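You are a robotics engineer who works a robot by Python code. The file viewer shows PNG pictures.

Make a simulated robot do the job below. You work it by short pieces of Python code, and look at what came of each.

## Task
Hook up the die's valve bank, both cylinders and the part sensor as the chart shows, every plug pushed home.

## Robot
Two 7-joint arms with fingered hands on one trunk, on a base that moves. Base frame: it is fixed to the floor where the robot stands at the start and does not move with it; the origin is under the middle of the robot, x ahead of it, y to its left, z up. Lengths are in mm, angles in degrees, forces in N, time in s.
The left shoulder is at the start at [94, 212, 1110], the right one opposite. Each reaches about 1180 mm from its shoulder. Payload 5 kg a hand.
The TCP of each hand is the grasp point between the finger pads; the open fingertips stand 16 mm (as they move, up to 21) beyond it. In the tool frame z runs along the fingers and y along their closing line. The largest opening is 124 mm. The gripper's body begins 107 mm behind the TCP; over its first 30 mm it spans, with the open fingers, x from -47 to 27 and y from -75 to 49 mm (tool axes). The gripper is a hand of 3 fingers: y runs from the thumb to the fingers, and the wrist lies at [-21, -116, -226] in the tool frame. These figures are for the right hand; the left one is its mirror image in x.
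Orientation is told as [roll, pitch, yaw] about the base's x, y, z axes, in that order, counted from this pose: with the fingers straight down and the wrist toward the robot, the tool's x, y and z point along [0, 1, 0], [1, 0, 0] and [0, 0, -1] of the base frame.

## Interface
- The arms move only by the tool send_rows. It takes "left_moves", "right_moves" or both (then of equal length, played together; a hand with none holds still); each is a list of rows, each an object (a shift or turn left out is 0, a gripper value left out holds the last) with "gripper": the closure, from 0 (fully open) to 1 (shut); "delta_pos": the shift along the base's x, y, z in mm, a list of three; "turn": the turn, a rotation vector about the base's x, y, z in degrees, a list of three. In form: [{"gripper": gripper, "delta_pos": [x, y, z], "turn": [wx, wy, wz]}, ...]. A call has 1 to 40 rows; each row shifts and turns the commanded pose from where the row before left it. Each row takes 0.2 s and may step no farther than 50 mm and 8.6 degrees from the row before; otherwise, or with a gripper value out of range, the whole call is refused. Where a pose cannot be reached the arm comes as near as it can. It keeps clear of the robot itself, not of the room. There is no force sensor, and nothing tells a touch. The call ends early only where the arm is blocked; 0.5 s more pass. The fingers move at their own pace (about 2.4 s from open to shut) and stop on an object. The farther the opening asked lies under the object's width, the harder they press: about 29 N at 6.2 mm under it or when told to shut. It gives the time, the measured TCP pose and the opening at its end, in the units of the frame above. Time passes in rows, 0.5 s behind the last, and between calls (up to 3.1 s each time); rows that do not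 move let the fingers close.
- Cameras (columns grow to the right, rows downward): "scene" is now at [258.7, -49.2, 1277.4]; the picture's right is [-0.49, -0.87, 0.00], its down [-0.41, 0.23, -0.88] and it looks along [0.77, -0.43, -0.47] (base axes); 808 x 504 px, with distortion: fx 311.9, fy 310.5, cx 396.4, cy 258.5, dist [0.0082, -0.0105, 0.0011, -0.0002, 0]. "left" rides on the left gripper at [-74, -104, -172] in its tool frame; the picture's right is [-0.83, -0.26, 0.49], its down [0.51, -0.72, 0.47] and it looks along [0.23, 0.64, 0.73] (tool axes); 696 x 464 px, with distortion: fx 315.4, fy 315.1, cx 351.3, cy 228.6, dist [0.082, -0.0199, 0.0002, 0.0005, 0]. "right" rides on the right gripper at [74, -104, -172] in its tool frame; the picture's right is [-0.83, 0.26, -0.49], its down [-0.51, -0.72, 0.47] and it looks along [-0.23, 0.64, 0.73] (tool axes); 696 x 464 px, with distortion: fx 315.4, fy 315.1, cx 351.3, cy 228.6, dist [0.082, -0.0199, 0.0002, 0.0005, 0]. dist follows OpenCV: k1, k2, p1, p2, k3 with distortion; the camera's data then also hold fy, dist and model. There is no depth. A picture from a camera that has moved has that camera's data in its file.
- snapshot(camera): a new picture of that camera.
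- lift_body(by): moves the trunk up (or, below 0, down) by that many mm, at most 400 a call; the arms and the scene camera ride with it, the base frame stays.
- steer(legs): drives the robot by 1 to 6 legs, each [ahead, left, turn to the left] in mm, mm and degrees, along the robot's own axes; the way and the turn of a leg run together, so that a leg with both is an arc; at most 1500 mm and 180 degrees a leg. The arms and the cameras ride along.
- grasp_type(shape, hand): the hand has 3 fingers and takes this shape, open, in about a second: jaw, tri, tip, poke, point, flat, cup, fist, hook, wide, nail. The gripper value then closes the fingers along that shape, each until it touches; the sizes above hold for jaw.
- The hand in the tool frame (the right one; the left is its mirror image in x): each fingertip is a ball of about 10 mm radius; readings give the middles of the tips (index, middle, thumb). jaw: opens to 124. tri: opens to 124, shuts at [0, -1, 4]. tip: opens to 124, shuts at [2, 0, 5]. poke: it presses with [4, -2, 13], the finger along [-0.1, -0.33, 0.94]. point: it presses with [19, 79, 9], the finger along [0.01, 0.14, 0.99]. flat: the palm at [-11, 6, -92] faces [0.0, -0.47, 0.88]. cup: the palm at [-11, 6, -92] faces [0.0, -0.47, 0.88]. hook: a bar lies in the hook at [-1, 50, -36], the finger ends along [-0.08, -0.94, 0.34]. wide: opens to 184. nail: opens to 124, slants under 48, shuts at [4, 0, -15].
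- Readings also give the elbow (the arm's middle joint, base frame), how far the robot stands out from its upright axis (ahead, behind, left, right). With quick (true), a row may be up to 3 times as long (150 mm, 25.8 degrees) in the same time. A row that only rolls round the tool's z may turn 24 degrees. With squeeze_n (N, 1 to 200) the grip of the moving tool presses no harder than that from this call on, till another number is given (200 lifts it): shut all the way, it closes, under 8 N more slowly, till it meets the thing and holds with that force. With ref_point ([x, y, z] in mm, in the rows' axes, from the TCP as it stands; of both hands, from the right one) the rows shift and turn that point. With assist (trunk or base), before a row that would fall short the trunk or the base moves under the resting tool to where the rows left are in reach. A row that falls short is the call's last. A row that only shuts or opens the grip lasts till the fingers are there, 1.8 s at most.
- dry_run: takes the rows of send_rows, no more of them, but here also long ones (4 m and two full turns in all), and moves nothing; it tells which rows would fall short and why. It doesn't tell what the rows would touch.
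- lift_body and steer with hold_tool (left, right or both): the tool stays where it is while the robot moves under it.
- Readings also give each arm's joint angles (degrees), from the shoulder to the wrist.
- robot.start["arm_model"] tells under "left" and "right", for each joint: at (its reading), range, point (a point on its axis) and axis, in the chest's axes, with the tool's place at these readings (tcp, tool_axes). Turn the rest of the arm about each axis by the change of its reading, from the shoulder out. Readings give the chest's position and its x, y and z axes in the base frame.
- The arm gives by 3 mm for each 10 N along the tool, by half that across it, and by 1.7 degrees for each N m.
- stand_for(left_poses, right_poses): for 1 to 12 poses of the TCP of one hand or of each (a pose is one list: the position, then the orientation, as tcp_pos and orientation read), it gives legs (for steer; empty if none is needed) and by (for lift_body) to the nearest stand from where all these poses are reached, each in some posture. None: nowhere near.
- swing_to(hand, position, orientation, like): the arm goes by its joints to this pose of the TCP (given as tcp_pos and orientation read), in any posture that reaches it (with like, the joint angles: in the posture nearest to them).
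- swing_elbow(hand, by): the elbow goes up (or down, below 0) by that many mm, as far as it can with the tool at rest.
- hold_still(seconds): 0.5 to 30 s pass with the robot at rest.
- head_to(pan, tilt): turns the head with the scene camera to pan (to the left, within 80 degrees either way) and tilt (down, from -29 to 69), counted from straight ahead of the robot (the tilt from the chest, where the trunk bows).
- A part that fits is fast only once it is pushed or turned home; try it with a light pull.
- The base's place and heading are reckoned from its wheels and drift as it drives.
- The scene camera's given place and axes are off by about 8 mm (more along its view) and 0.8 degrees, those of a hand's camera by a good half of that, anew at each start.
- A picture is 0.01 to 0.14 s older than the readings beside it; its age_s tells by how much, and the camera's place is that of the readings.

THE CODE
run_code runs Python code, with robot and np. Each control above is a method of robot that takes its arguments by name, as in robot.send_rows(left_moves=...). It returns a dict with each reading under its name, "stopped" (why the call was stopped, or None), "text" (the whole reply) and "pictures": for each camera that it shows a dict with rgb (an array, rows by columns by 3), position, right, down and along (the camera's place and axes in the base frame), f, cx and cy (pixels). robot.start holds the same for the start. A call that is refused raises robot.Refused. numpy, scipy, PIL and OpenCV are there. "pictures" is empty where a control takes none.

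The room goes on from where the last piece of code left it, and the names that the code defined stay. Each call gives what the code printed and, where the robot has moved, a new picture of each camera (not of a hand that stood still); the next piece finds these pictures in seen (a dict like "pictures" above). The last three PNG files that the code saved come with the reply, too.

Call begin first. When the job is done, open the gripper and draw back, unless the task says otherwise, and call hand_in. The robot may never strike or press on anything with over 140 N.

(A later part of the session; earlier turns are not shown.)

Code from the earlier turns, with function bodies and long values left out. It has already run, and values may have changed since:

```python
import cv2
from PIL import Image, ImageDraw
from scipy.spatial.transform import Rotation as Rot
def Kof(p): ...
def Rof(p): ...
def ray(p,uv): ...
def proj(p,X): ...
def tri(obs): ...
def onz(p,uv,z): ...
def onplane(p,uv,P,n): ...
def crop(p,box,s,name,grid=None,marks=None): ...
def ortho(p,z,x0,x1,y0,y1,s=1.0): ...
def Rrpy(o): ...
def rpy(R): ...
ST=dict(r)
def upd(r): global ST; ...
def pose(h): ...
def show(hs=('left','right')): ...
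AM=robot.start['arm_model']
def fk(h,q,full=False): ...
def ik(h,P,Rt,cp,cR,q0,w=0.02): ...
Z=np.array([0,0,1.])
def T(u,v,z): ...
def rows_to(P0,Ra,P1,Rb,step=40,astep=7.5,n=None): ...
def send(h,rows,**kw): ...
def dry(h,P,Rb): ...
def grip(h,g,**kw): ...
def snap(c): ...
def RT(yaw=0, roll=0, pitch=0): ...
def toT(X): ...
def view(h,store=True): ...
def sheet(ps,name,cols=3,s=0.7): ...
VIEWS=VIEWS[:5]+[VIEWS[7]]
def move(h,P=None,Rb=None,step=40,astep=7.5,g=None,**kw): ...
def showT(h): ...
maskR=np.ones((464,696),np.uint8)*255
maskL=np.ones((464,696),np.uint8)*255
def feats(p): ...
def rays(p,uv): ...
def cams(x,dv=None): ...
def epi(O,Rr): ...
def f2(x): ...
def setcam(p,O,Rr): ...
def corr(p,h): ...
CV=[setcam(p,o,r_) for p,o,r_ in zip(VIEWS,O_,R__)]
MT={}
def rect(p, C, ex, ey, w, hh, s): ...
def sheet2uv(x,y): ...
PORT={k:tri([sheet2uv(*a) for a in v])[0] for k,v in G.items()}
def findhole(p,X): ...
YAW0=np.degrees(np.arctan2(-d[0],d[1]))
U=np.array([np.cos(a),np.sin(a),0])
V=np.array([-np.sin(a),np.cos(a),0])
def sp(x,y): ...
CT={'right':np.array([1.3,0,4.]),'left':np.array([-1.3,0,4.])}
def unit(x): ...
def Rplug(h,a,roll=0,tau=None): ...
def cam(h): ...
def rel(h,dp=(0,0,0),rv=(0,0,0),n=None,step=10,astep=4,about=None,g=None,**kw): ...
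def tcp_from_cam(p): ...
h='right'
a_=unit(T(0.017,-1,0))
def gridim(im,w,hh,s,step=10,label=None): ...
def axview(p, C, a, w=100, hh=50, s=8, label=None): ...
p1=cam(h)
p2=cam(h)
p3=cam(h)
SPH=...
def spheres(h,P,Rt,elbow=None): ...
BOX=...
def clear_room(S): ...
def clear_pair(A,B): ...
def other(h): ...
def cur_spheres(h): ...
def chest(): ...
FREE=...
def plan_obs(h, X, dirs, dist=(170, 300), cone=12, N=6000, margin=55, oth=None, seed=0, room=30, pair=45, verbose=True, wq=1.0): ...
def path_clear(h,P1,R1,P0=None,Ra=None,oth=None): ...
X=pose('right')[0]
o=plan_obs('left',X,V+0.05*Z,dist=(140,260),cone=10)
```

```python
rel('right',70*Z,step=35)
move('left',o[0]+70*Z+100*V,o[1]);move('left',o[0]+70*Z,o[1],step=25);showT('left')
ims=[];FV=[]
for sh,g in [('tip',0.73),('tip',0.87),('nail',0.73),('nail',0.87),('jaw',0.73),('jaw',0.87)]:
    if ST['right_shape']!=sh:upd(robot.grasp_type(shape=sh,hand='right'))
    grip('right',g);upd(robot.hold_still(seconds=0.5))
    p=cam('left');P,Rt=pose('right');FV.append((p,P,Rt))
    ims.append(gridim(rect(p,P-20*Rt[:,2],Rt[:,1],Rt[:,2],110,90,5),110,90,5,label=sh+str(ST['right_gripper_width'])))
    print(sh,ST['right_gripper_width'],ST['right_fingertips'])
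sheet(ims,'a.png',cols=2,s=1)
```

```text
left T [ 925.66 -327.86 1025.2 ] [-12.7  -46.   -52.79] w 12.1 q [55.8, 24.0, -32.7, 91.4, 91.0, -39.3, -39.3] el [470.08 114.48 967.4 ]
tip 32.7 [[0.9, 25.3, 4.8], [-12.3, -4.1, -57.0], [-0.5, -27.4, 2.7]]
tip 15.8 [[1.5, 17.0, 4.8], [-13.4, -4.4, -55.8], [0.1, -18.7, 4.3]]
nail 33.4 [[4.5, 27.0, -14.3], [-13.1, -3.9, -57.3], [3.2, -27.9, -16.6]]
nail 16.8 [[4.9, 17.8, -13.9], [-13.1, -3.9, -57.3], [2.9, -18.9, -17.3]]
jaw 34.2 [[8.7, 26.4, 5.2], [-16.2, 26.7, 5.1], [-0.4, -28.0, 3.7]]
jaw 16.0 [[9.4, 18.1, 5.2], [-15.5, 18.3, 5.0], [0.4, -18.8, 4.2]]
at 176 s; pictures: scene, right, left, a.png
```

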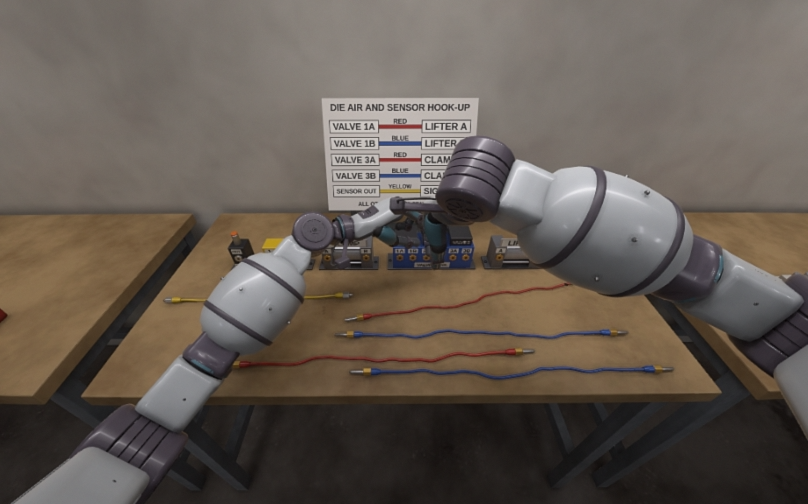

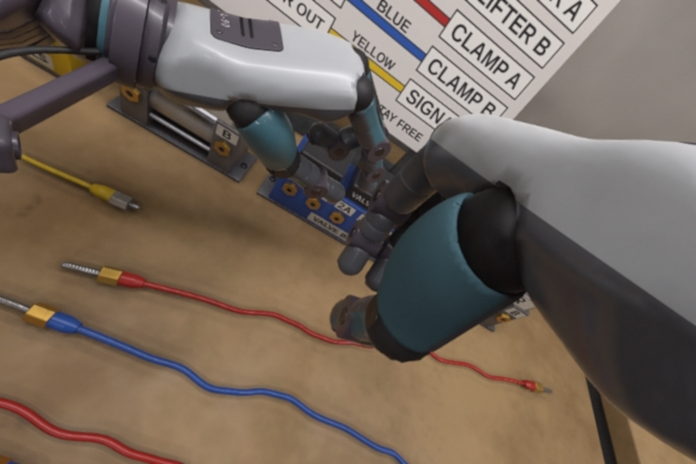

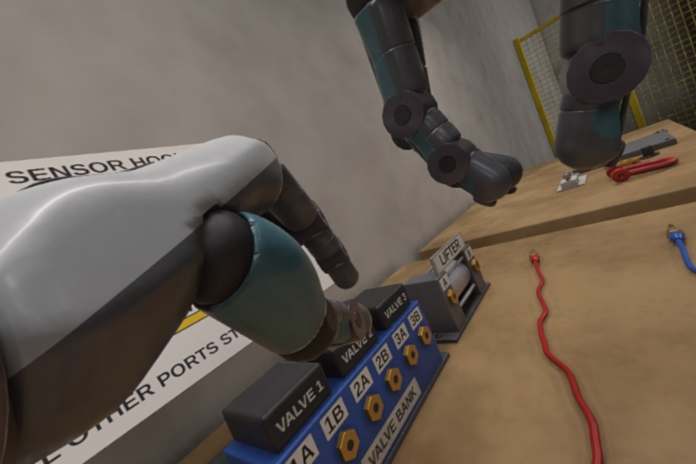

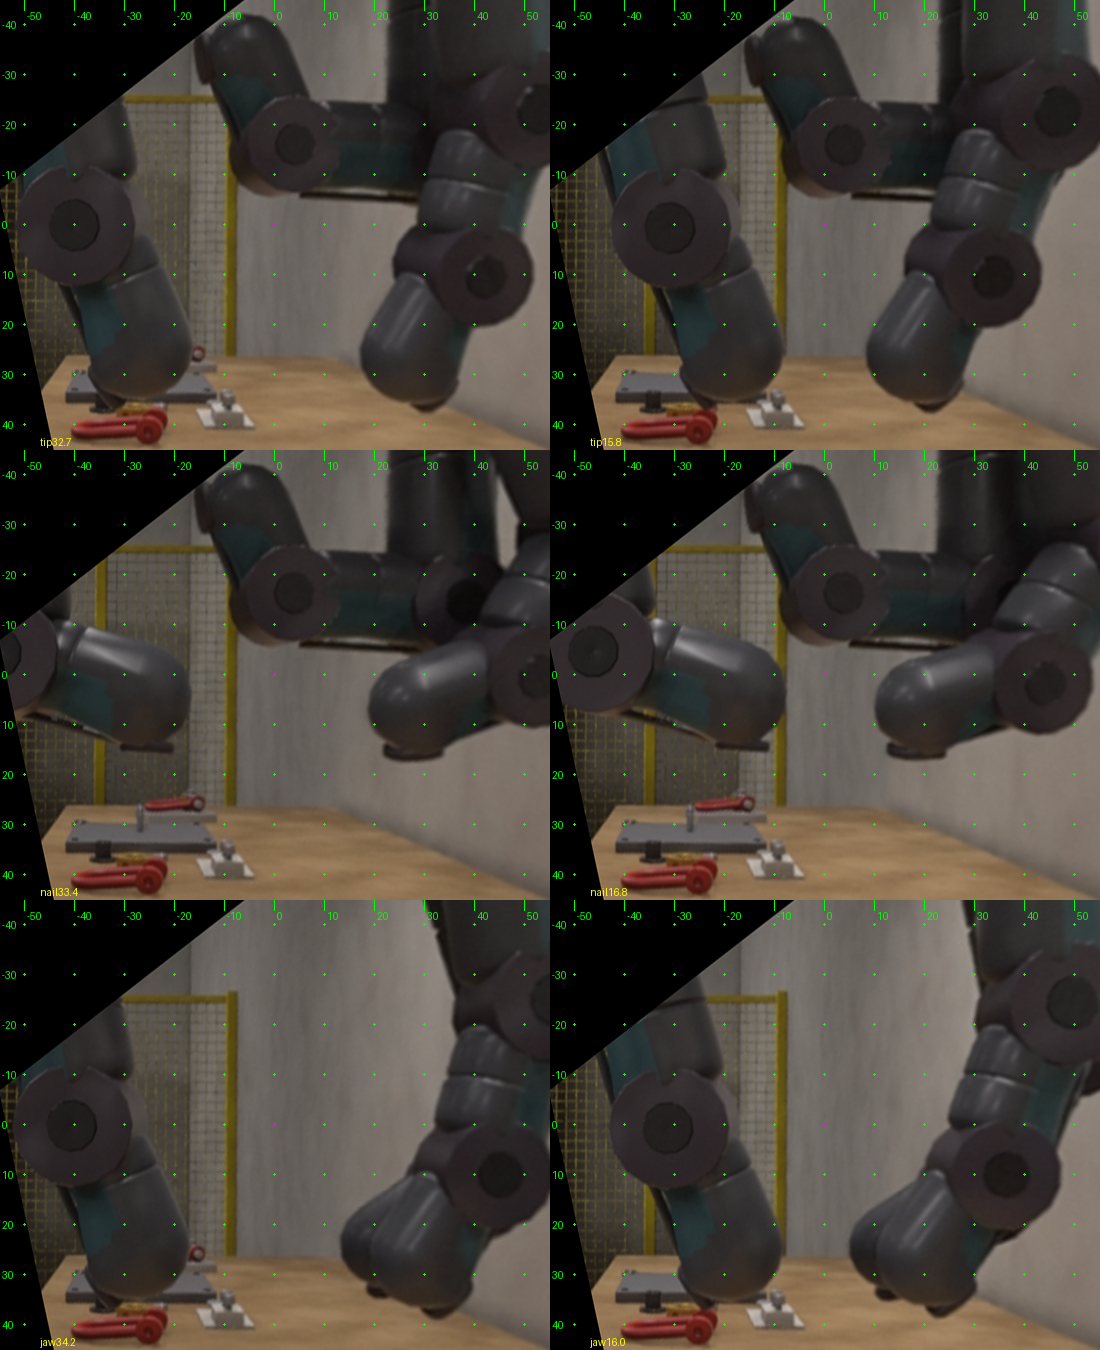

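```python
print(path_clear('right',T(800,-375,1067),RT(90)))
move('right',T(800,-375,1067),RT(90),astep=6);showT('right')
ims=[]
for sh,g in [('tri',0.87),('tip',0.87),('nail',0.87)]:
    if ST['right_shape']!=sh:upd(robot.grasp_type(shape=sh,hand='right'))
    grip('right',g);upd(robot.hold_still(seconds=0.5))
    p=cam('left');P,Rt=pose('right');FV.append((p,P,Rt))
    ims.append(gridim(rect(p,P-30*Rt[:,2]+18*Rt[:,1],-Rt[:,0],Rt[:,2],100,110,5),100,110,5,label=sh+str(ST['right_gripper_width'])))
sheet(ims,'a.png',cols=3,s=1)
```

```text
(165, 48)
right T [ 798.62 -374.9  1069.5 ] [ 0.2  -0.1  90.01] w 16.0 q [86.4, 43.4, -59.6, 100.4, 98.9, -77.3, -39.5] el [ 519.92 -795.11 1179.5 ]
at 192 s; pictures: scene, right, a.png
```

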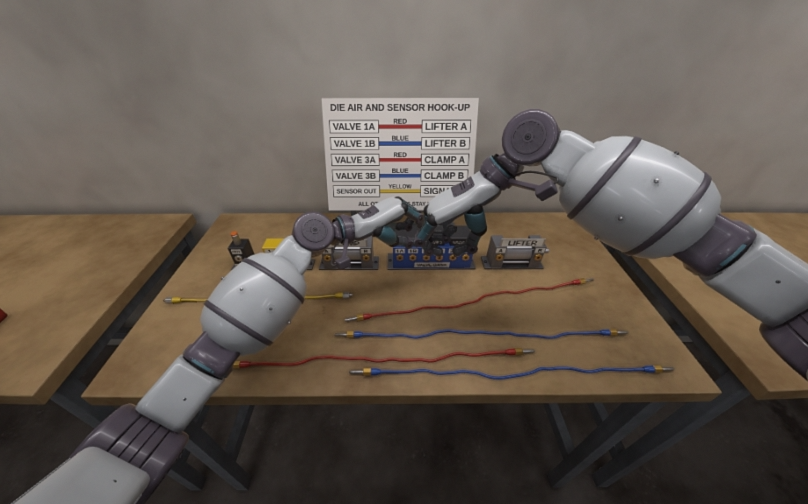

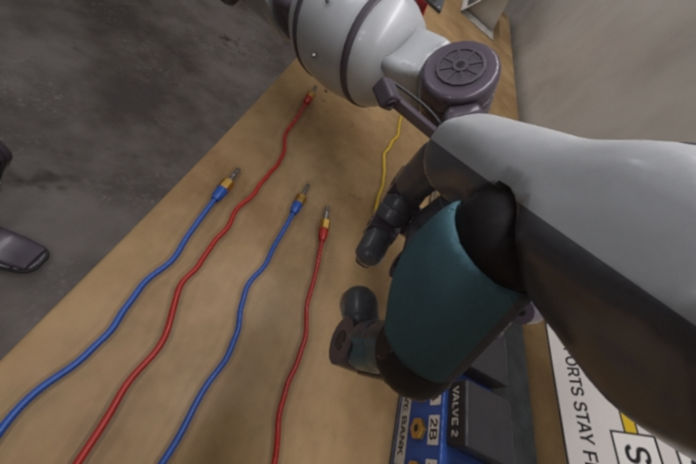

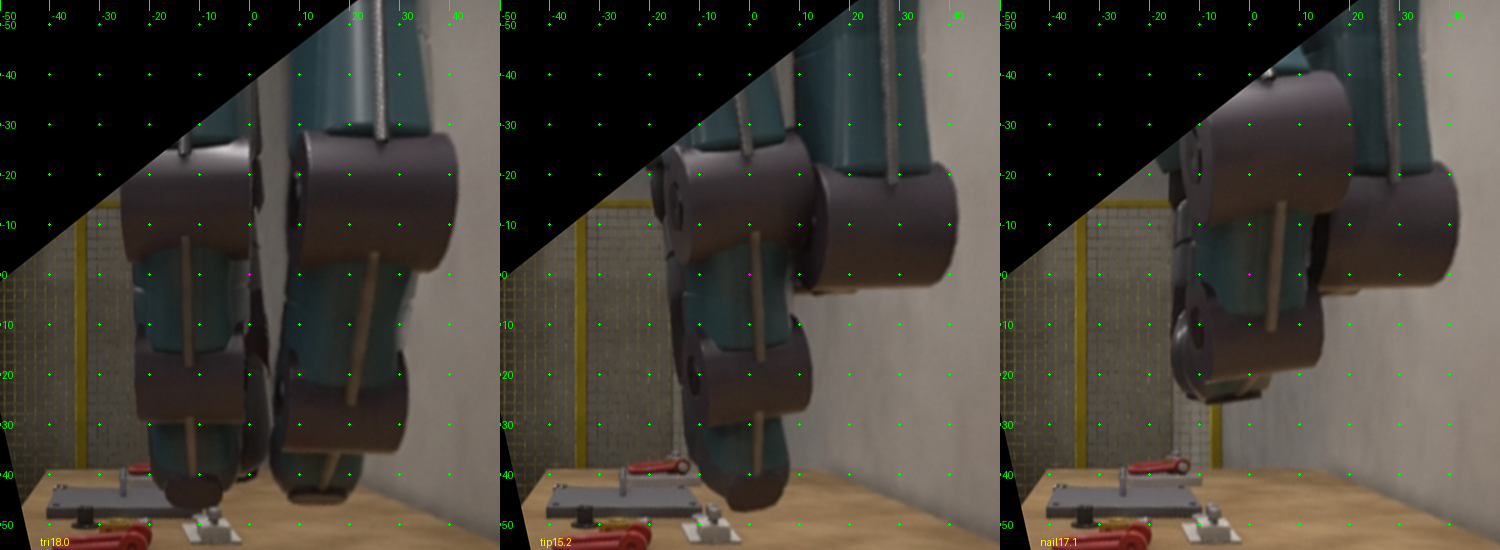

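```python
move('right',T(800,-450,1080),RT(60))
rel('left',150*V+40*Z,step=30);move('left',T(780,200,1100),RT(-20));showT('left')
h='right'
CN={'right':np.array([3.8,0,-15.3]),'left':np.array([-3.8,0,-15.3])}
grip(h,0.76);print(ST['right_gripper_width'])
Rg=Rplug(h,a_,tau=0);C=T(877,-128,871.5);Pg=C-Rg@CN[h]
move(h,T(850,-250,1000),Rg);move(h,Pg+50*Z,Rg);showT(h)
p=cam(h);im,n=axview(p,T(877,-128,867),a_);Image.fromarray(im).save('a.png');print(toT(tcp_from_cam(p)[0]),toT(Pg+50*Z))
```

```text
left T [ 779.73  199.87 1100.9 ] [  0.2    0.   -19.89] w 12.1 q [51.5, 78.9, -22.5, 109.5, 80.8, -65.1, 5.0] el [ 270.6   408.03 1235.8 ]
29.0
right T [ 879.12 -131.71  906.  ] [-0.2  -0.2   1.11] w 29.2 q [80.8, 13.2, -74.9, 91.2, 26.8, -84.8, 69.9] el [ 595.25 -560.13 1088.7 ]
[ 878.63 -132.42  906.08] [ 877.06 -131.8   906.2 ]
at 202 s; pictures: scene, right, left, a.png
```

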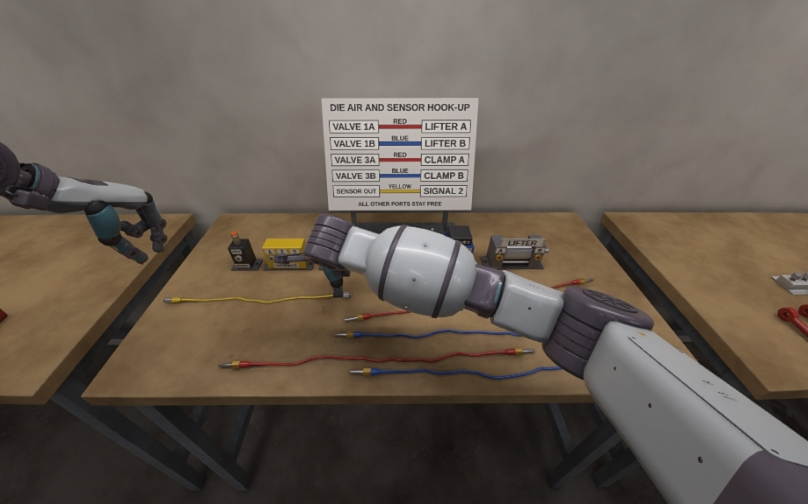

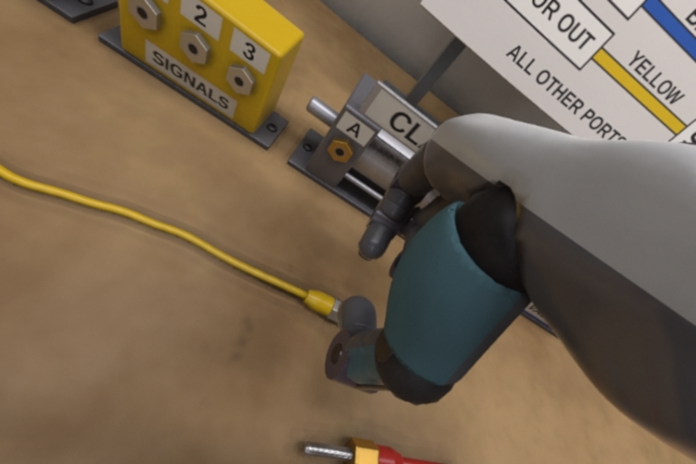

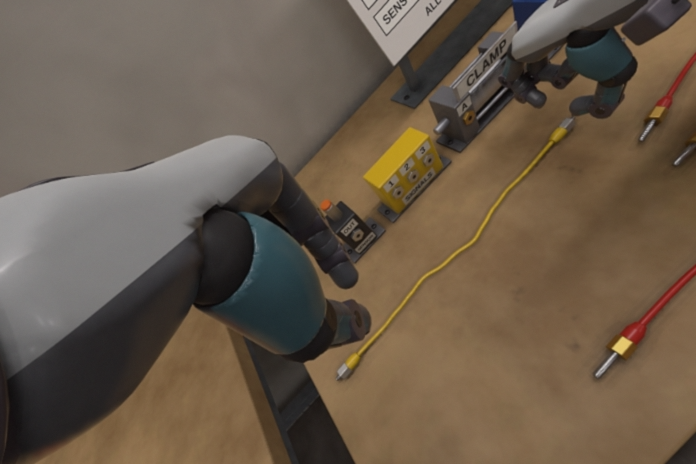

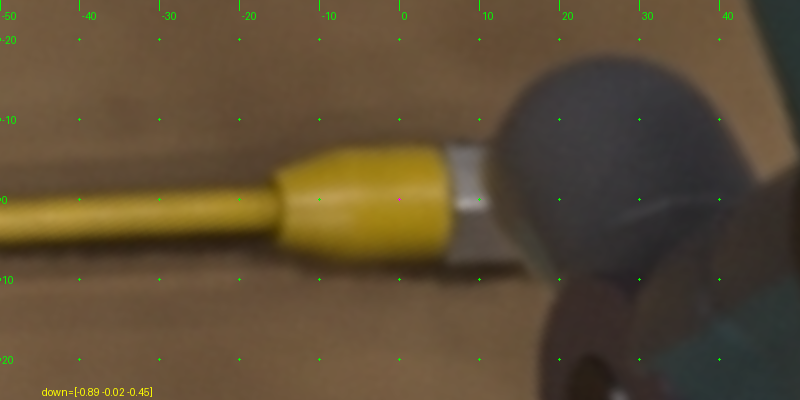

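```python
rel(h,-2*U-30*Z,step=10)
oth=spheres(h,Pg,Rg,np.array(ST['right_elbow']))
o=plan_obs('left',T(877,-128,868),V+0.4*Z-0.1*U,dist=(170,300),cone=10,oth=oth,N=12000)
print(path_clear('left',*o));print(dry('left',*o))
```

```text
obs left [ 931.61  -60.6  1022.23] [  50.27  -54.31 -119.67] D 273 [-0.19  0.91  0.36] q [  53.   22.    1.   67.  118.  -87. -105.] clear 34 54
(34, 47)
every row is in reach
left fingertips at the last pose, as now bent (base frame): [[893.0, -258.0, 1031.0], [901.0, -193.0, 1045.0], [908.0, -243.0, 1006.0]]
at 204 s; pictures: scene, right
```

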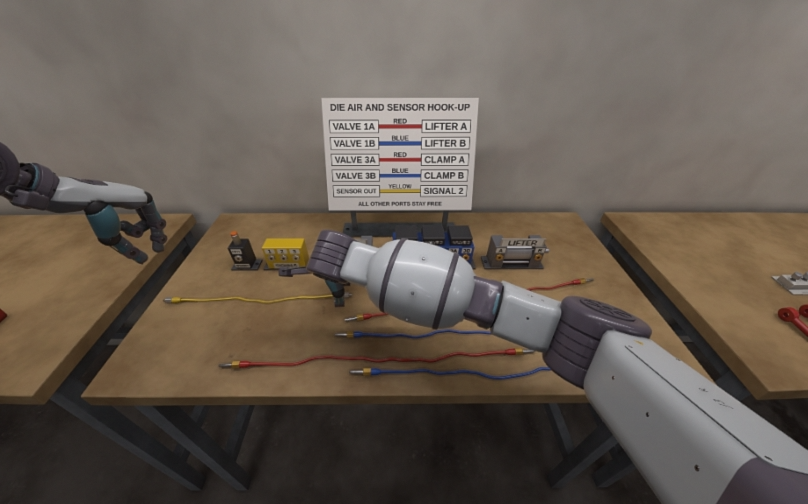

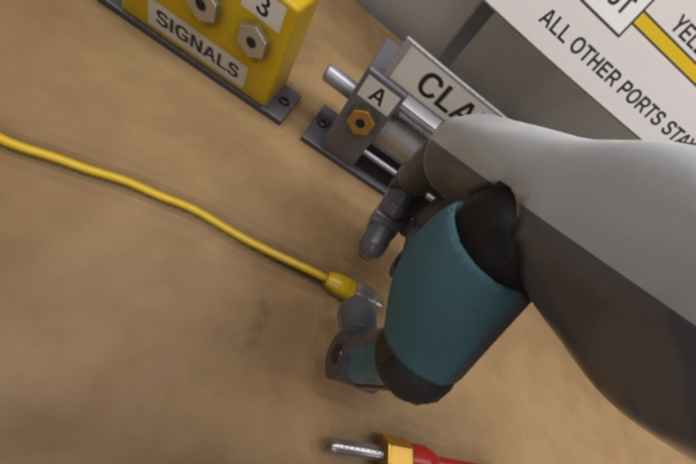

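```python
o=plan_obs('left',T(877,-128,868),T(-0.25,0.85,0.5),dist=(170,300),cone=10,oth=oth,N=12000,wq=3)
pc=path_clear('left',*o);print(pc)
if min(pc)>25:
    move('left',*o,step=30);showT('left')
    rel(h,-20*Z,step=5);showT(h)
    pa=[cam('left')];pb=[cam(h)]
    grip(h,1.0,squeeze_n=5);upd(robot.hold_still(seconds=1.5));showT(h);print(ST['right_fingertips'])
    pa.append(cam('left'));pb.append(cam(h))
    def cr(p,X,r=50,s=5):
        u,v=proj(p,X);u=int(u);v=int(v);return crop(p,(u-r,v-r,u+r,v+r),s,None)
    X=T(877,-128,870)
    sheet([cr(p,X) for p in pa+pb],'a.png',cols=2,s=1)
```

```text
obs left [931.62 -43.28 983.34] [ 13.62 -43.95 -75.2 ] D 294 [-0.35  0.78  0.51] q [ 48.  33.  -9.  82. 107. -64. -77.] clear 31 48
(31, 42)
left T [931.11 -43.44 983.8 ] [ 13.8  -44.   -75.59] w 12.1 q [49.8, 38.2, -17.5, 81.6, 115.2, -58.7, -80.3] el [404.13 223.23 997.9 ]
right T [ 877.53 -131.94  855.1 ] [-0.1  -0.3   1.01] w 29.3 q [78.1, 13.1, -76.6, 88.9, 23.8, -81.0, 70.9] el [ 583.16 -558.94 1069.4 ]
right T [ 876.95 -133.08  853.7 ] [-0.   -0.3   1.11] w 9.7 q [78.0, 13.1, -76.7, 88.9, 23.8, -81.0, 70.9] el [ 583.16 -558.94 1069.4 ]
[[5.4, 12.7, -14.3], [-13.5, -4.1, -68.0], [3.2, -19.3, -16.2]]
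at 211 s; pictures: scene, right, left, a.png
```

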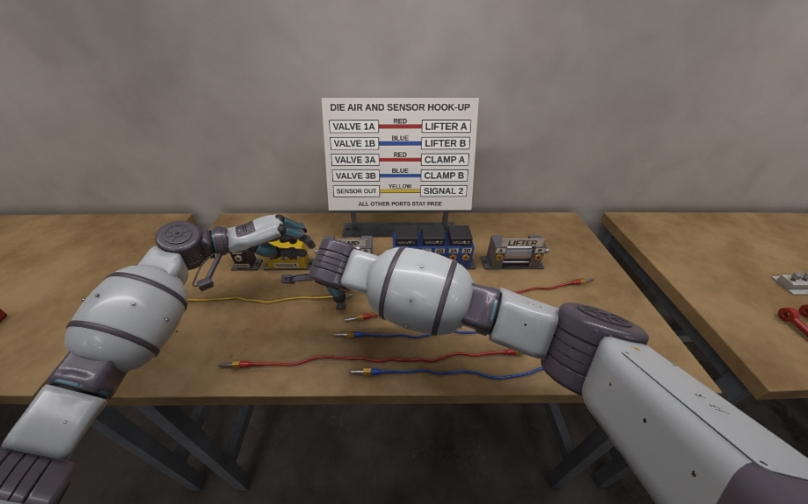

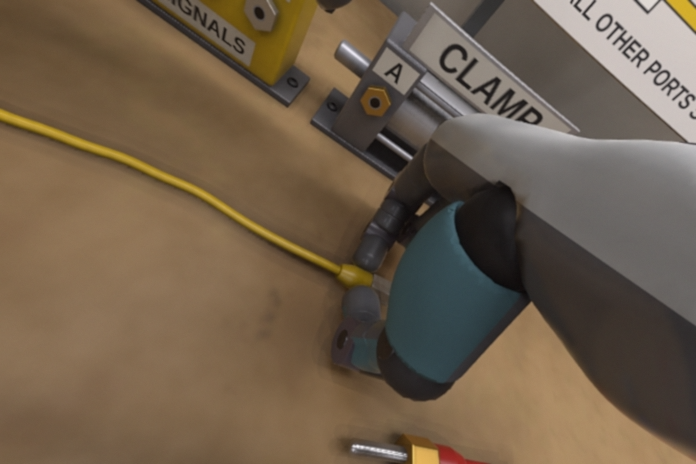

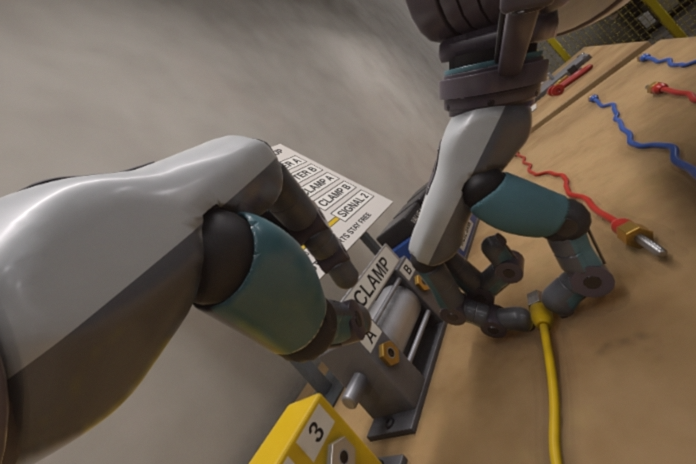

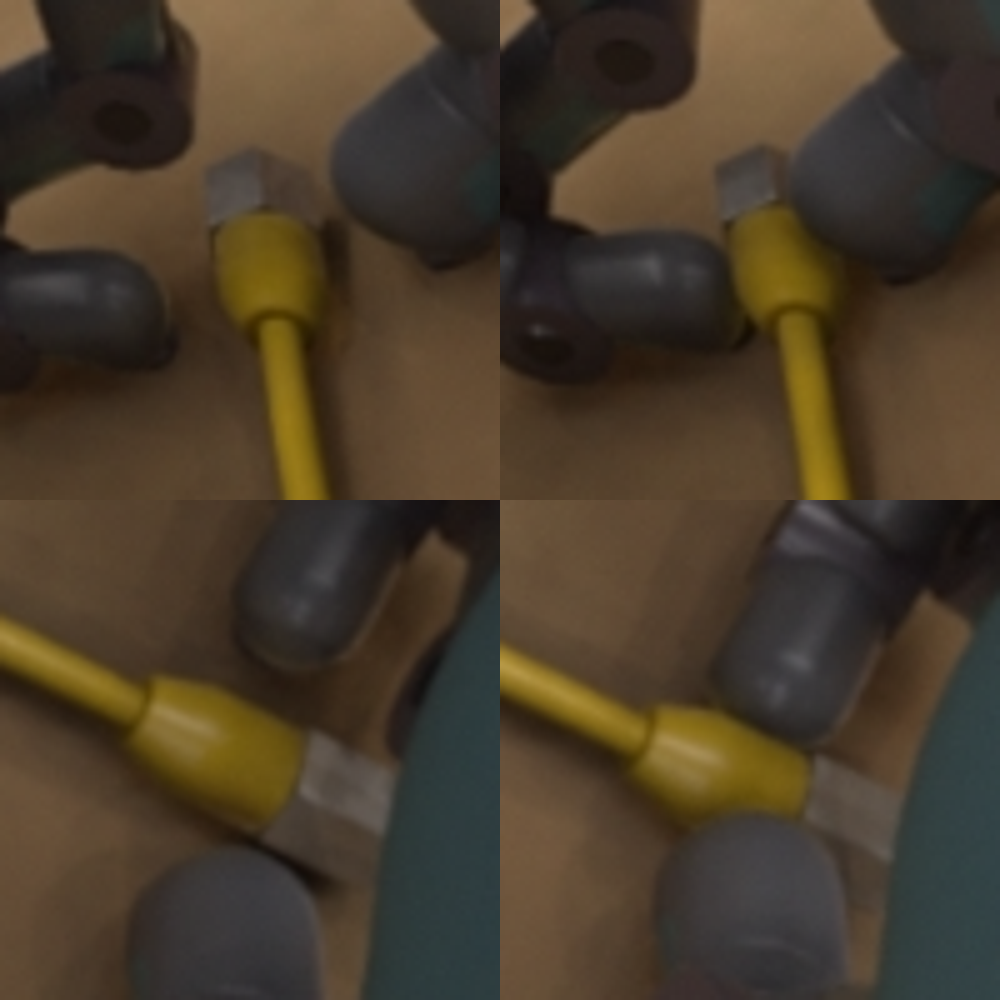

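```python
print(toT(tcp_from_cam(pb[0])[0]),toT(tcp_from_cam(pb[1])[0]))
rel(h,16*Z,step=8);showT(h);print(ST['right_fingertips'])
pa.append(cam('left'));pb.append(cam(h))
upd(robot.hold_still(seconds=3));showT(h);print(ST['right_fingertips'])
pa.append(cam('left'));pb.append(cam(h))
X=T(877,-128,882)
sheet([cr(p,X) for p in pa[-2:]+pb[-2:]],'a.png',cols=2,s=1)
```

```text
[ 877.98 -132.55  856.42] [ 876.65 -133.7   856.02]
right T [ 876.63 -132.02  871.1 ] [-0.2  -0.4   1.21] w 7.1 q [79.2, 13.3, -76.7, 89.9, 24.9, -82.0, 71.1] el [ 587.97 -562.96 1076.7 ]
[[5.5, 11.8, -13.5], [-13.2, -4.6, -69.1], [3.0, -17.0, -16.9]]
right T [ 876.51 -131.94  871.  ] [-0.   -0.3   1.11] w 5.9 q [79.2, 13.3, -76.6, 89.9, 24.9, -82.0, 71.1] el [ 587.97 -562.96 1076.7 ]
[[5.5, 11.8, -13.5], [-13.2, -4.6, -69.1], [3.0, -17.0, -16.9]]
at 215 s; pictures: scene, right, a.png
```

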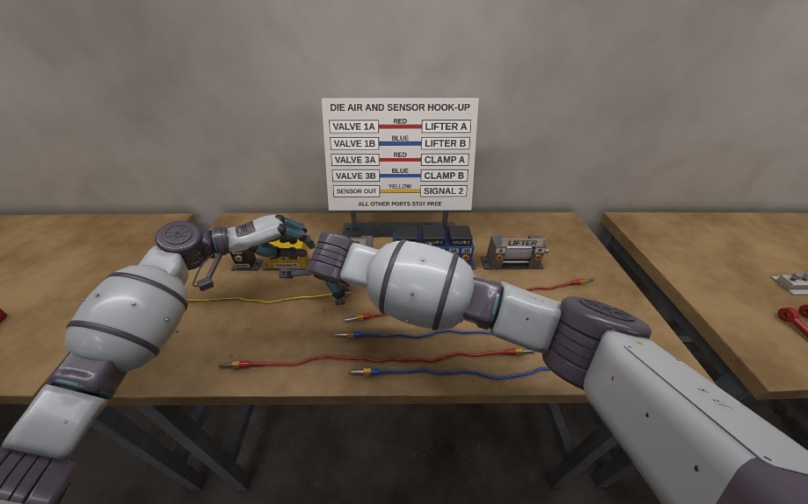

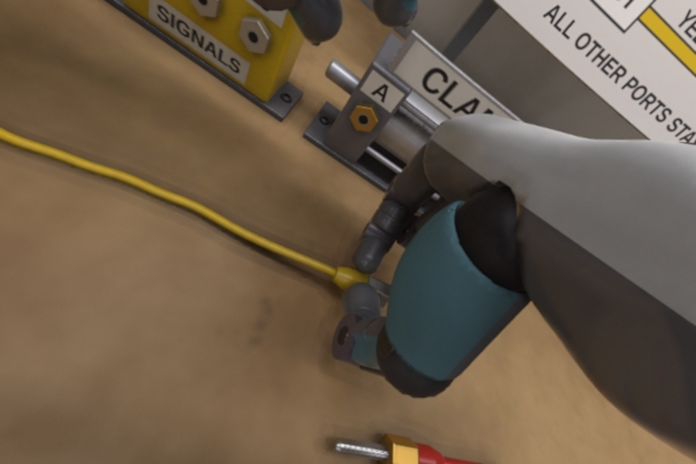

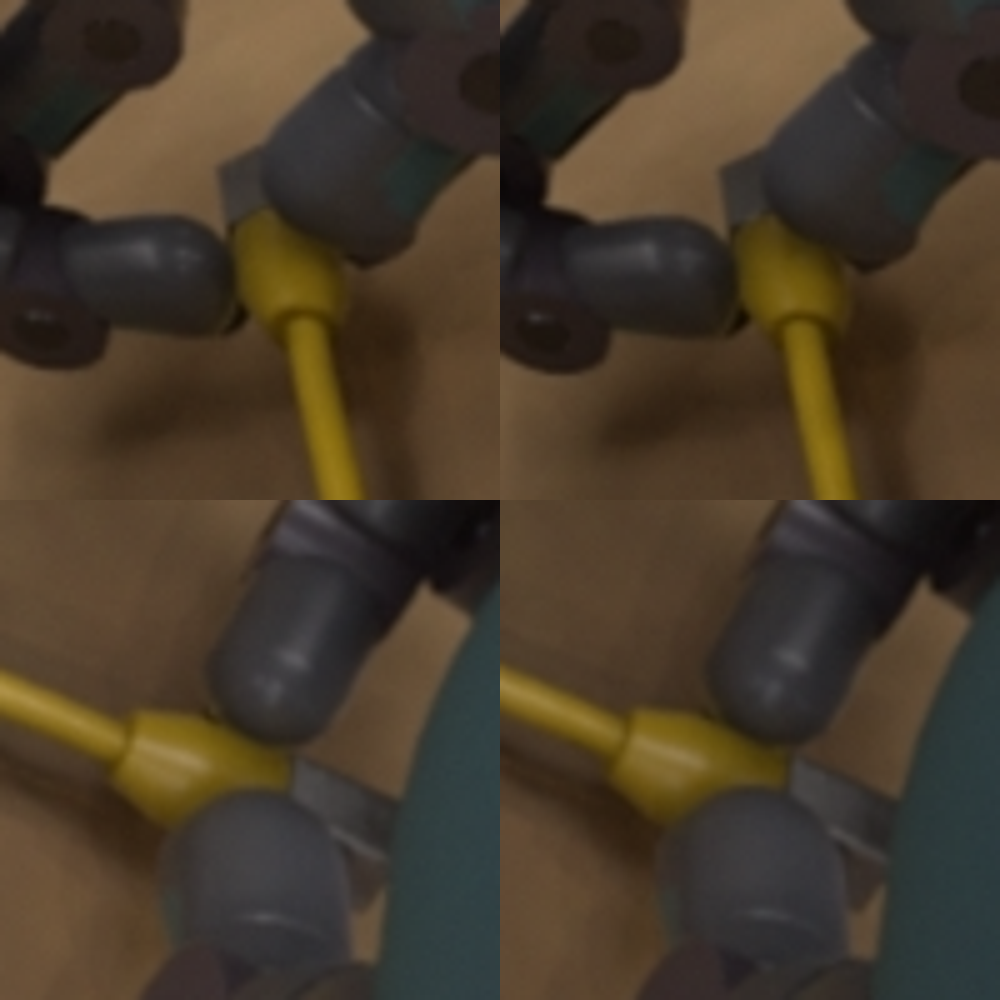

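```python
def uncr(p,X,x,y,r=50,s=5):
    u,v=proj(p,X);return p,(int(u)-r+x/s-.5,int(v)-r+y/s-.5)
X0=T(877,-128,870)
for nm,k,Xc,pts in [('open',0,X0,dict(bootend=((284,322),(143,205)),idx=((118,305),(296,108)),th=((402,180),(226,438)))),('shut',1,X0,dict(bootend=((302,316),(150,236)),idx=((186,285),(275,186)),th=((364,205),(250,402)))),
   ('lift',3,X,dict(bootend=((298,325),(122,245)),idx=((182,272),(268,186)),th=((338,182),(254,380))))]:
    P,Rt=tcp_from_cam(pb[k])
    for n_,(l_,r_) in pts.items():
        Y,res=tri([uncr(pa[k],Xc,*l_),uncr(pb[k],Xc,*r_)]);print(nm,n_,toT(Y),'tool',Rt.T@(Y-P),res)
```

```text
open bootend [ 874.65 -112.43  869.54] tool [ 20.16  -2.88 -13.17] [[-1.4, -0.2], [-0.7, 1.2]]
open idx [ 899.94 -127.19  870.68] tool [  4.95  22.15 -14.12] [[-0.3, -0.1], [-0.2, 0.3]]
open th [ 853.6  -130.59  871.83] tool [  2.39 -24.23 -15.58] [[0.9, 0.0], [0.4, -0.8]]
shut bootend [ 872.8  -115.05  867.66] tool [ 18.71  -3.45 -11.67] [[-1.0, -0.1], [-0.5, 0.9]]
shut idx [ 888.67 -128.    869.33] tool [  5.48  12.19 -13.24] [[0.2, 0.0], [0.1, -0.2]]
shut th [ 861.02 -133.7   868.17] tool [  0.27 -15.56 -12.23] [[0.9, 0.0], [0.4, -0.8]]
lift bootend [ 871.64 -112.36  878.9 ] tool [19.86 -3.6  -8.27] [[1.7, 0.1], [0.8, -1.5]]
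lift idx [ 885.93 -125.65  885.07] tool [  6.31  10.48 -14.36] [[1.4, 0.1], [0.7, -1.4]]
lift th [ 860.04 -130.65  886.48] tool [  1.77 -15.49 -15.88] [[1.6, 0.0], [0.8, -1.6]]
at 215 s; pictures: none, as the robot has not moved
```

```python
rel(h,-10*Z,step=5);grip(h,0.76);rel(h,60*Z,step=15);showT(h)
rel('left',150*V+60*Z-60*U,step=30);move('left',T(780,250,1100),RT(-20));showT('left')
cp,cR=chest()
def best_ik(h,P,Rt,shift=np.zeros(3),n=6):
    rg=np.array(AM[h]['range']);out=None;rng=np.random.default_rng(1)
    for q0 in [np.array([70,40,-50,105,40,-70,30.])+rng.normal(size=7)*(20 if i else 0) for i in range(n)]:
        q,e=ik(h,P,Rt,cp+shift,cR,q0);lim=np.minimum(q-rg[:,0],rg[:,1]-q).min()
        el=cR@fk(h,q,True)[2][3]+cp+shift
        sc_=-e*10+min(lim,25)
        if out is None or sc_>out[0]:out=(sc_,q.round(),round(e,1),round(lim),toT(el).round())
    return out[1:]
for h_,u,v,sg in [('right',877,-128,-1),('right',925,-775,-1),('right',755,-760,-1),('right',700,-520,-1),('right',660,-800,-1),('left',860,290,1),('left',800,-180,1),('left',750,-170,1),('left',665,85,1),('left',650,-210,1)]:
    Rt=Rplug(h_,V*sg,tau=50);print(h_,u,v,best_ik(h_,T(u,v,870)-Rt@CT[h_],Rt))
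for h_,k in [('right','S2'),('right','3A'),('right','LB'),('left','SO'),('left','CB'),('left','1B')]:
    Rt=Rplug(h_,U,tau=50);print(h_,k,best_ik(h_,PORT[k]-20*U-Rt@CT[h_],Rt))
```

```text
right T [ 877.72 -131.9   922.1 ] [-0.   -0.4   1.21] w 31.1 q [81.6, 13.4, -74.4, 92.4, 27.5, -85.9, 69.9] el [ 598.14 -564.24 1096.9 ]
left T [ 778.86  252.26 1099.4 ] [  0.1    0.   -19.69] w 12.1 q [46.0, 82.0, -18.3, 104.8, 86.2, -62.5, -2.0] el [ 250.2   410.88 1255.6 ]
right 877 -128 (array([  69.,  -13.,  -65.,   62.,  -21., -108.,   31.]), np.float64(0.0), 7, array([ 533., -346., 1020.]))
right 925 -775 (array([ 58.,  45., -46.,  90.,  -2., -78.,  18.]), np.float64(0.0), 37, array([ 411., -807., 1044.]))
right 755 -760 (array([ 52.,  63., -57., 116.,   1., -88.,  35.]), np.float64(0.0), 27, array([ 320., -896., 1112.]))
right 700 -520 (array([  50.,   38.,  -60.,  122.,  -16., -115.,   29.]), np.float64(0.0), 0, array([ 390., -752.,  975.]))
right 660 -800 (array([ 45.,  75., -58., 126.,   0., -86.,  44.]), np.float64(0.0), 18, array([ 253., -939., 1181.]))
left 860 290 (array([ 58.,  60., -55.,  99.,   5., -76.,  28.]), np.float64(0.0), 39, array([ 362.,  339., 1115.]))
left 800 -180 (array([  90.,   22., -100.,  101.,   21., -115.,   61.]), np.float64(0.0), 0, array([ 610.,   81., 1146.]))
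left 750 -170 (array([  47.,   15.,  -53.,  109.,  -32., -115.,   16.]), np.float64(0.0), 0, array([417.,  32., 903.]))
left 665 85 (array([  40.,   52.,  -51.,  129.,  -12., -107.,   31.]), np.float64(0.0), 8, array([ 313.,  299., 1020.]))
left 650 -210 (array([  33.,    6.,  -50.,  117.,  -51., -115.,    6.]), np.float64(0.0), 0, array([311., -36., 849.]))
right S2 (array([ 84.,   3., -83.,  74.,  27., -37., -20.]), np.float64(0.0), 26, array([ 610., -478., 1103.]))
right 3A (array([ 108.,   48., -116.,   97.,   32.,   -6.,   -8.]), np.float64(0.0), 31, array([ 517., -822., 1282.]))
right LB (array([  44.,   38.,   -6.,   85.,   80.,  -63., -111.]), np.float64(0.0), 52, array([ 364., -774.,  977.]))
left SO (array([ 92.,  67., -95.,  82., -30.,  26.,  40.]), np.float64(0.0), 52, array([ 394.,  364., 1240.]))
left CB (array([  97.,   45., -101.,   98.,   40.,  -16.,  -21.]), np.float64(0.0), 46, array([ 534.,  252., 1221.]))
left 1B (array([ 89.,  34., -91.,  95.,  33., -28., -18.]), np.float64(0.0), 49, array([ 576.,  170., 1163.]))
at 223 s; pictures: scene, right, left
```

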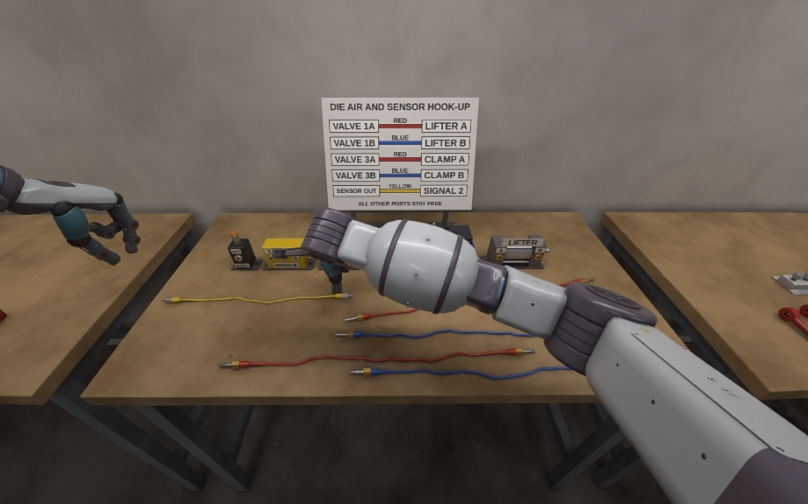

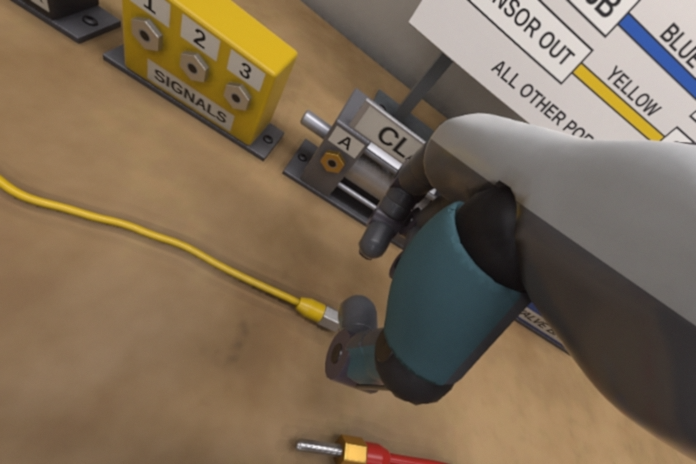

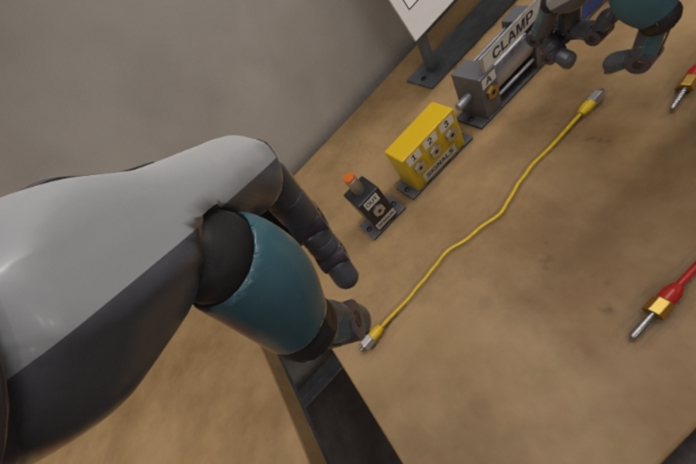

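```python
rel('right',100*Z,step=30);move('right',T(800,-550,1080),RT(15))
upd(robot.grasp_type(shape='tip',hand='right'));grip('right',0.9,squeeze_n=200)
p=cam('left')
print(toT(onz(p,(362,349),867)),toT(onz(p,(382,327),867)))
h='left';TAU=50
tipP=onz(p,(362,349),867);a_=unit(tipP-onz(p,(382,327),867));print(toT(a_))
C=tipP-30*a_;C[2]=870.5
Rg=Rplug(h,a_);Pg=C-Rg@CT[h]
grip(h,0.74)
print(path_clear(h,Pg+60*Z,Rg));print(dry(h,Pg+60*Z,Rg))
move(h,Pg+60*Z,Rg,step=30);showT(h)
p=cam(h);Ca=C.copy();Ca[2]=867
im,n=axview(p,Ca,a_);Image.fromarray(im).save('a.png');print(toT(tcp_from_cam(p)[0]),toT(Pg+60*Z))
```

```text
[861.   323.09 867.  ] [861.64 282.53 867.  ]
[-0.02  1.    0.  ]
(56, 569)
every row is in reach
left fingertips at the last pose, as now bent (base frame): [[928.0, 107.0, 929.0], [892.0, 76.0, 980.0], [878.0, 117.0, 931.0]]
left T [860.72 288.59 933.6 ] [49.8   0.1   1.01] w 28.9 q [52.8, 58.3, -41.0, 102.1, 5.5, -80.8, 19.1] el [ 353.45  335.73 1098.1 ]
[862.52 288.16 933.8 ] [861.51 290.87 934.07]
at 235 s; pictures: scene, right, left, a.png
```

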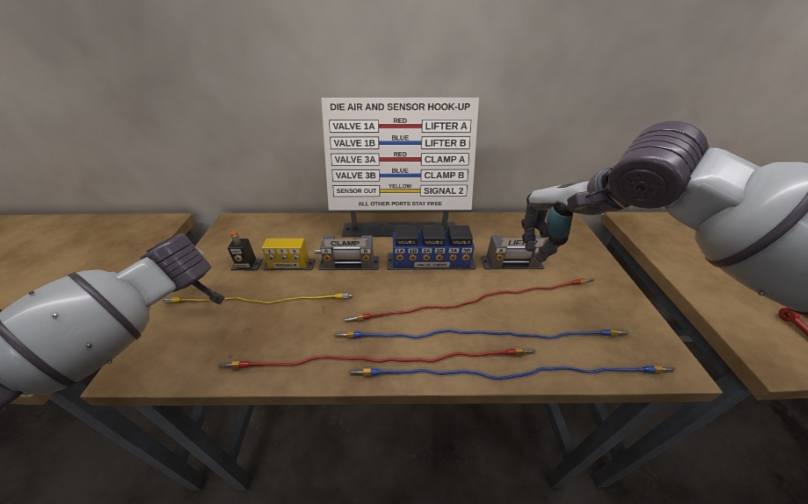

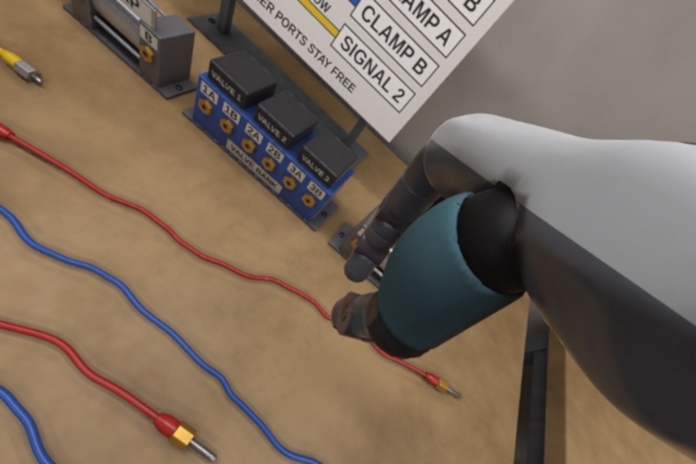

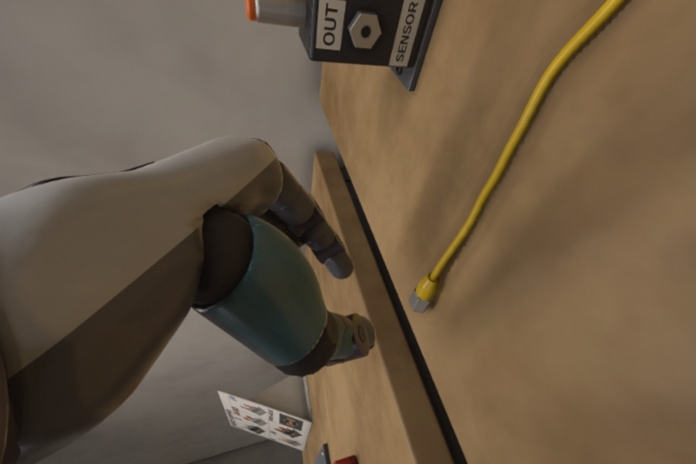

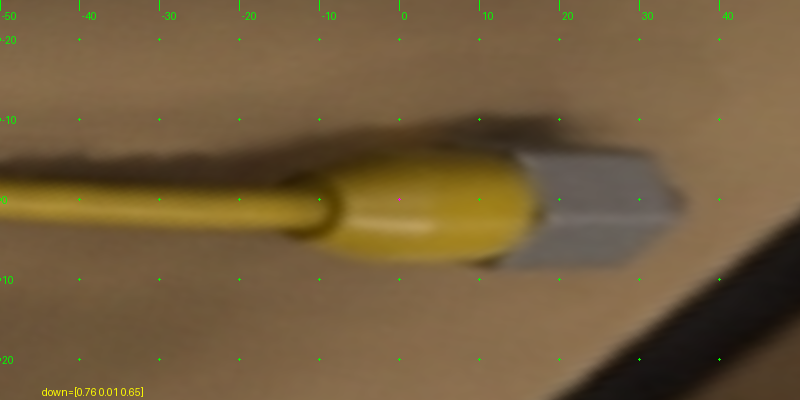

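```python
sheet([axview(q,Ca,a_)[0] for q in (CV[15],p)],'a.png',cols=2,s=1)
```

```text
at 235 s; pictures: a.png
```

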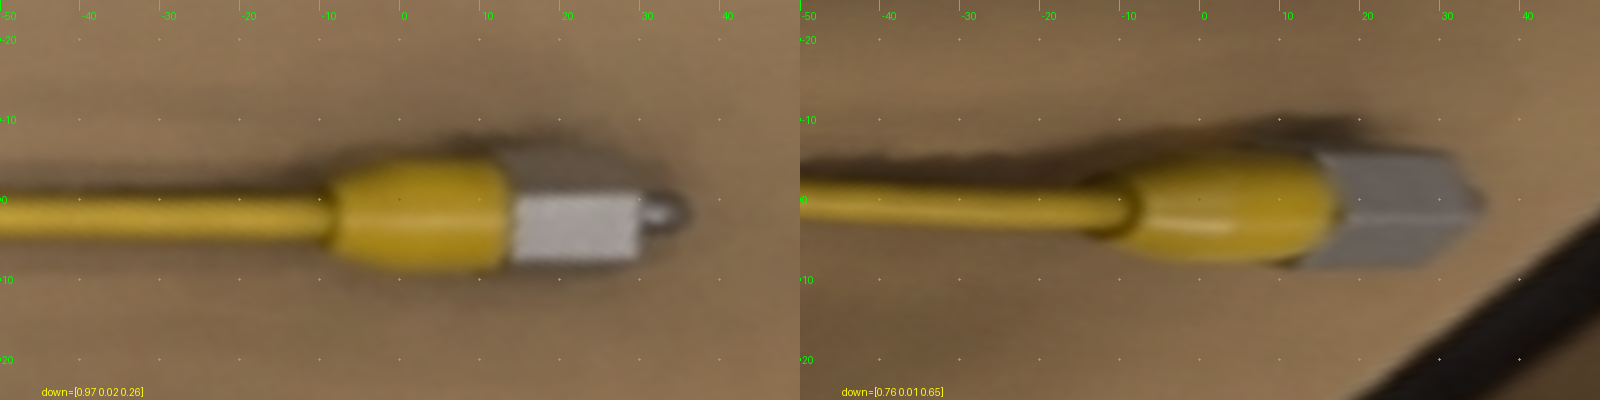

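```python
rel(h,1.6*U+8.5*V-45*Z,step=15);rel(h,-12*Z,step=4);showT(h);p0=cam(h);print(toT(tcp_from_cam(p0)[0]))
rel(h,-3.5*Z,step=2);showT(h);p1=cam(h);print(toT(tcp_from_cam(p1)[0]))
grip(h,1.0,squeeze_n=15);upd(robot.hold_still(seconds=1));showT(h);print(ST['left_fingertips']);p2=cam(h)
rel(h,15*Z,step=5);showT(h);print(ST['left_fingertips']);p3=cam(h)
upd(robot.hold_still(seconds=4));showT(h);print(ST['left_fingertips']);p4=cam(h)
BX={'left':(300,230,430,360),'right':(280,230,410,360)}
sheet([crop(q,BX[h],5,None) for q in(p1,p2,p3,p4)],'a.png',cols=2,s=1)
```

```text
left T [862.6  297.85 876.5 ] [49.8   0.1   1.01] w 28.9 q [49.7, 56.5, -41.9, 97.7, 1.9, -76.1, 21.8] el [ 351.47  323.99 1074.2 ]
[862.91 298.37 877.5 ]
left T [862.12 298.17 874.8 ] [49.9  -0.2   0.81] w 29.1 q [49.6, 56.4, -41.9, 97.5, 1.6, -75.9, 22.0] el [ 353.45  323.79 1074.6 ]
[863.32 297.18 874.09]
left T [862.95 297.62 875.9 ] [49.9  -0.2   0.91] w 8.9 q [49.6, 56.4, -41.9, 97.5, 1.5, -75.8, 22.0] el [ 350.03  325.02 1078.  ]
[[-1.0, 15.9, 5.7], [12.9, -4.9, -65.1], [-0.7, -13.3, 3.3]]
left T [862.85 298.62 887.8 ] [49.9  -0.1   0.91] w 5.6 q [50.8, 57.3, -42.6, 98.5, 2.9, -76.8, 21.7] el [ 352.07  329.01 1079.7 ]
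[[-2.5, 9.7, 4.4], [11.9, -5.5, -61.6], [0.7, -10.5, 3.6]]
left T [862.65 298.58 887.9 ] [49.9  -0.1   0.91] w 0.0 q [50.8, 57.3, -42.5, 98.5, 2.9, -76.8, 21.7] el [ 352.07  329.01 1079.7 ]
[[-4.3, 6.9, 6.2], [11.6, -4.6, -57.2], [0.5, -10.0, 5.1]]
at 246 s; pictures: scene, left, a.png
```

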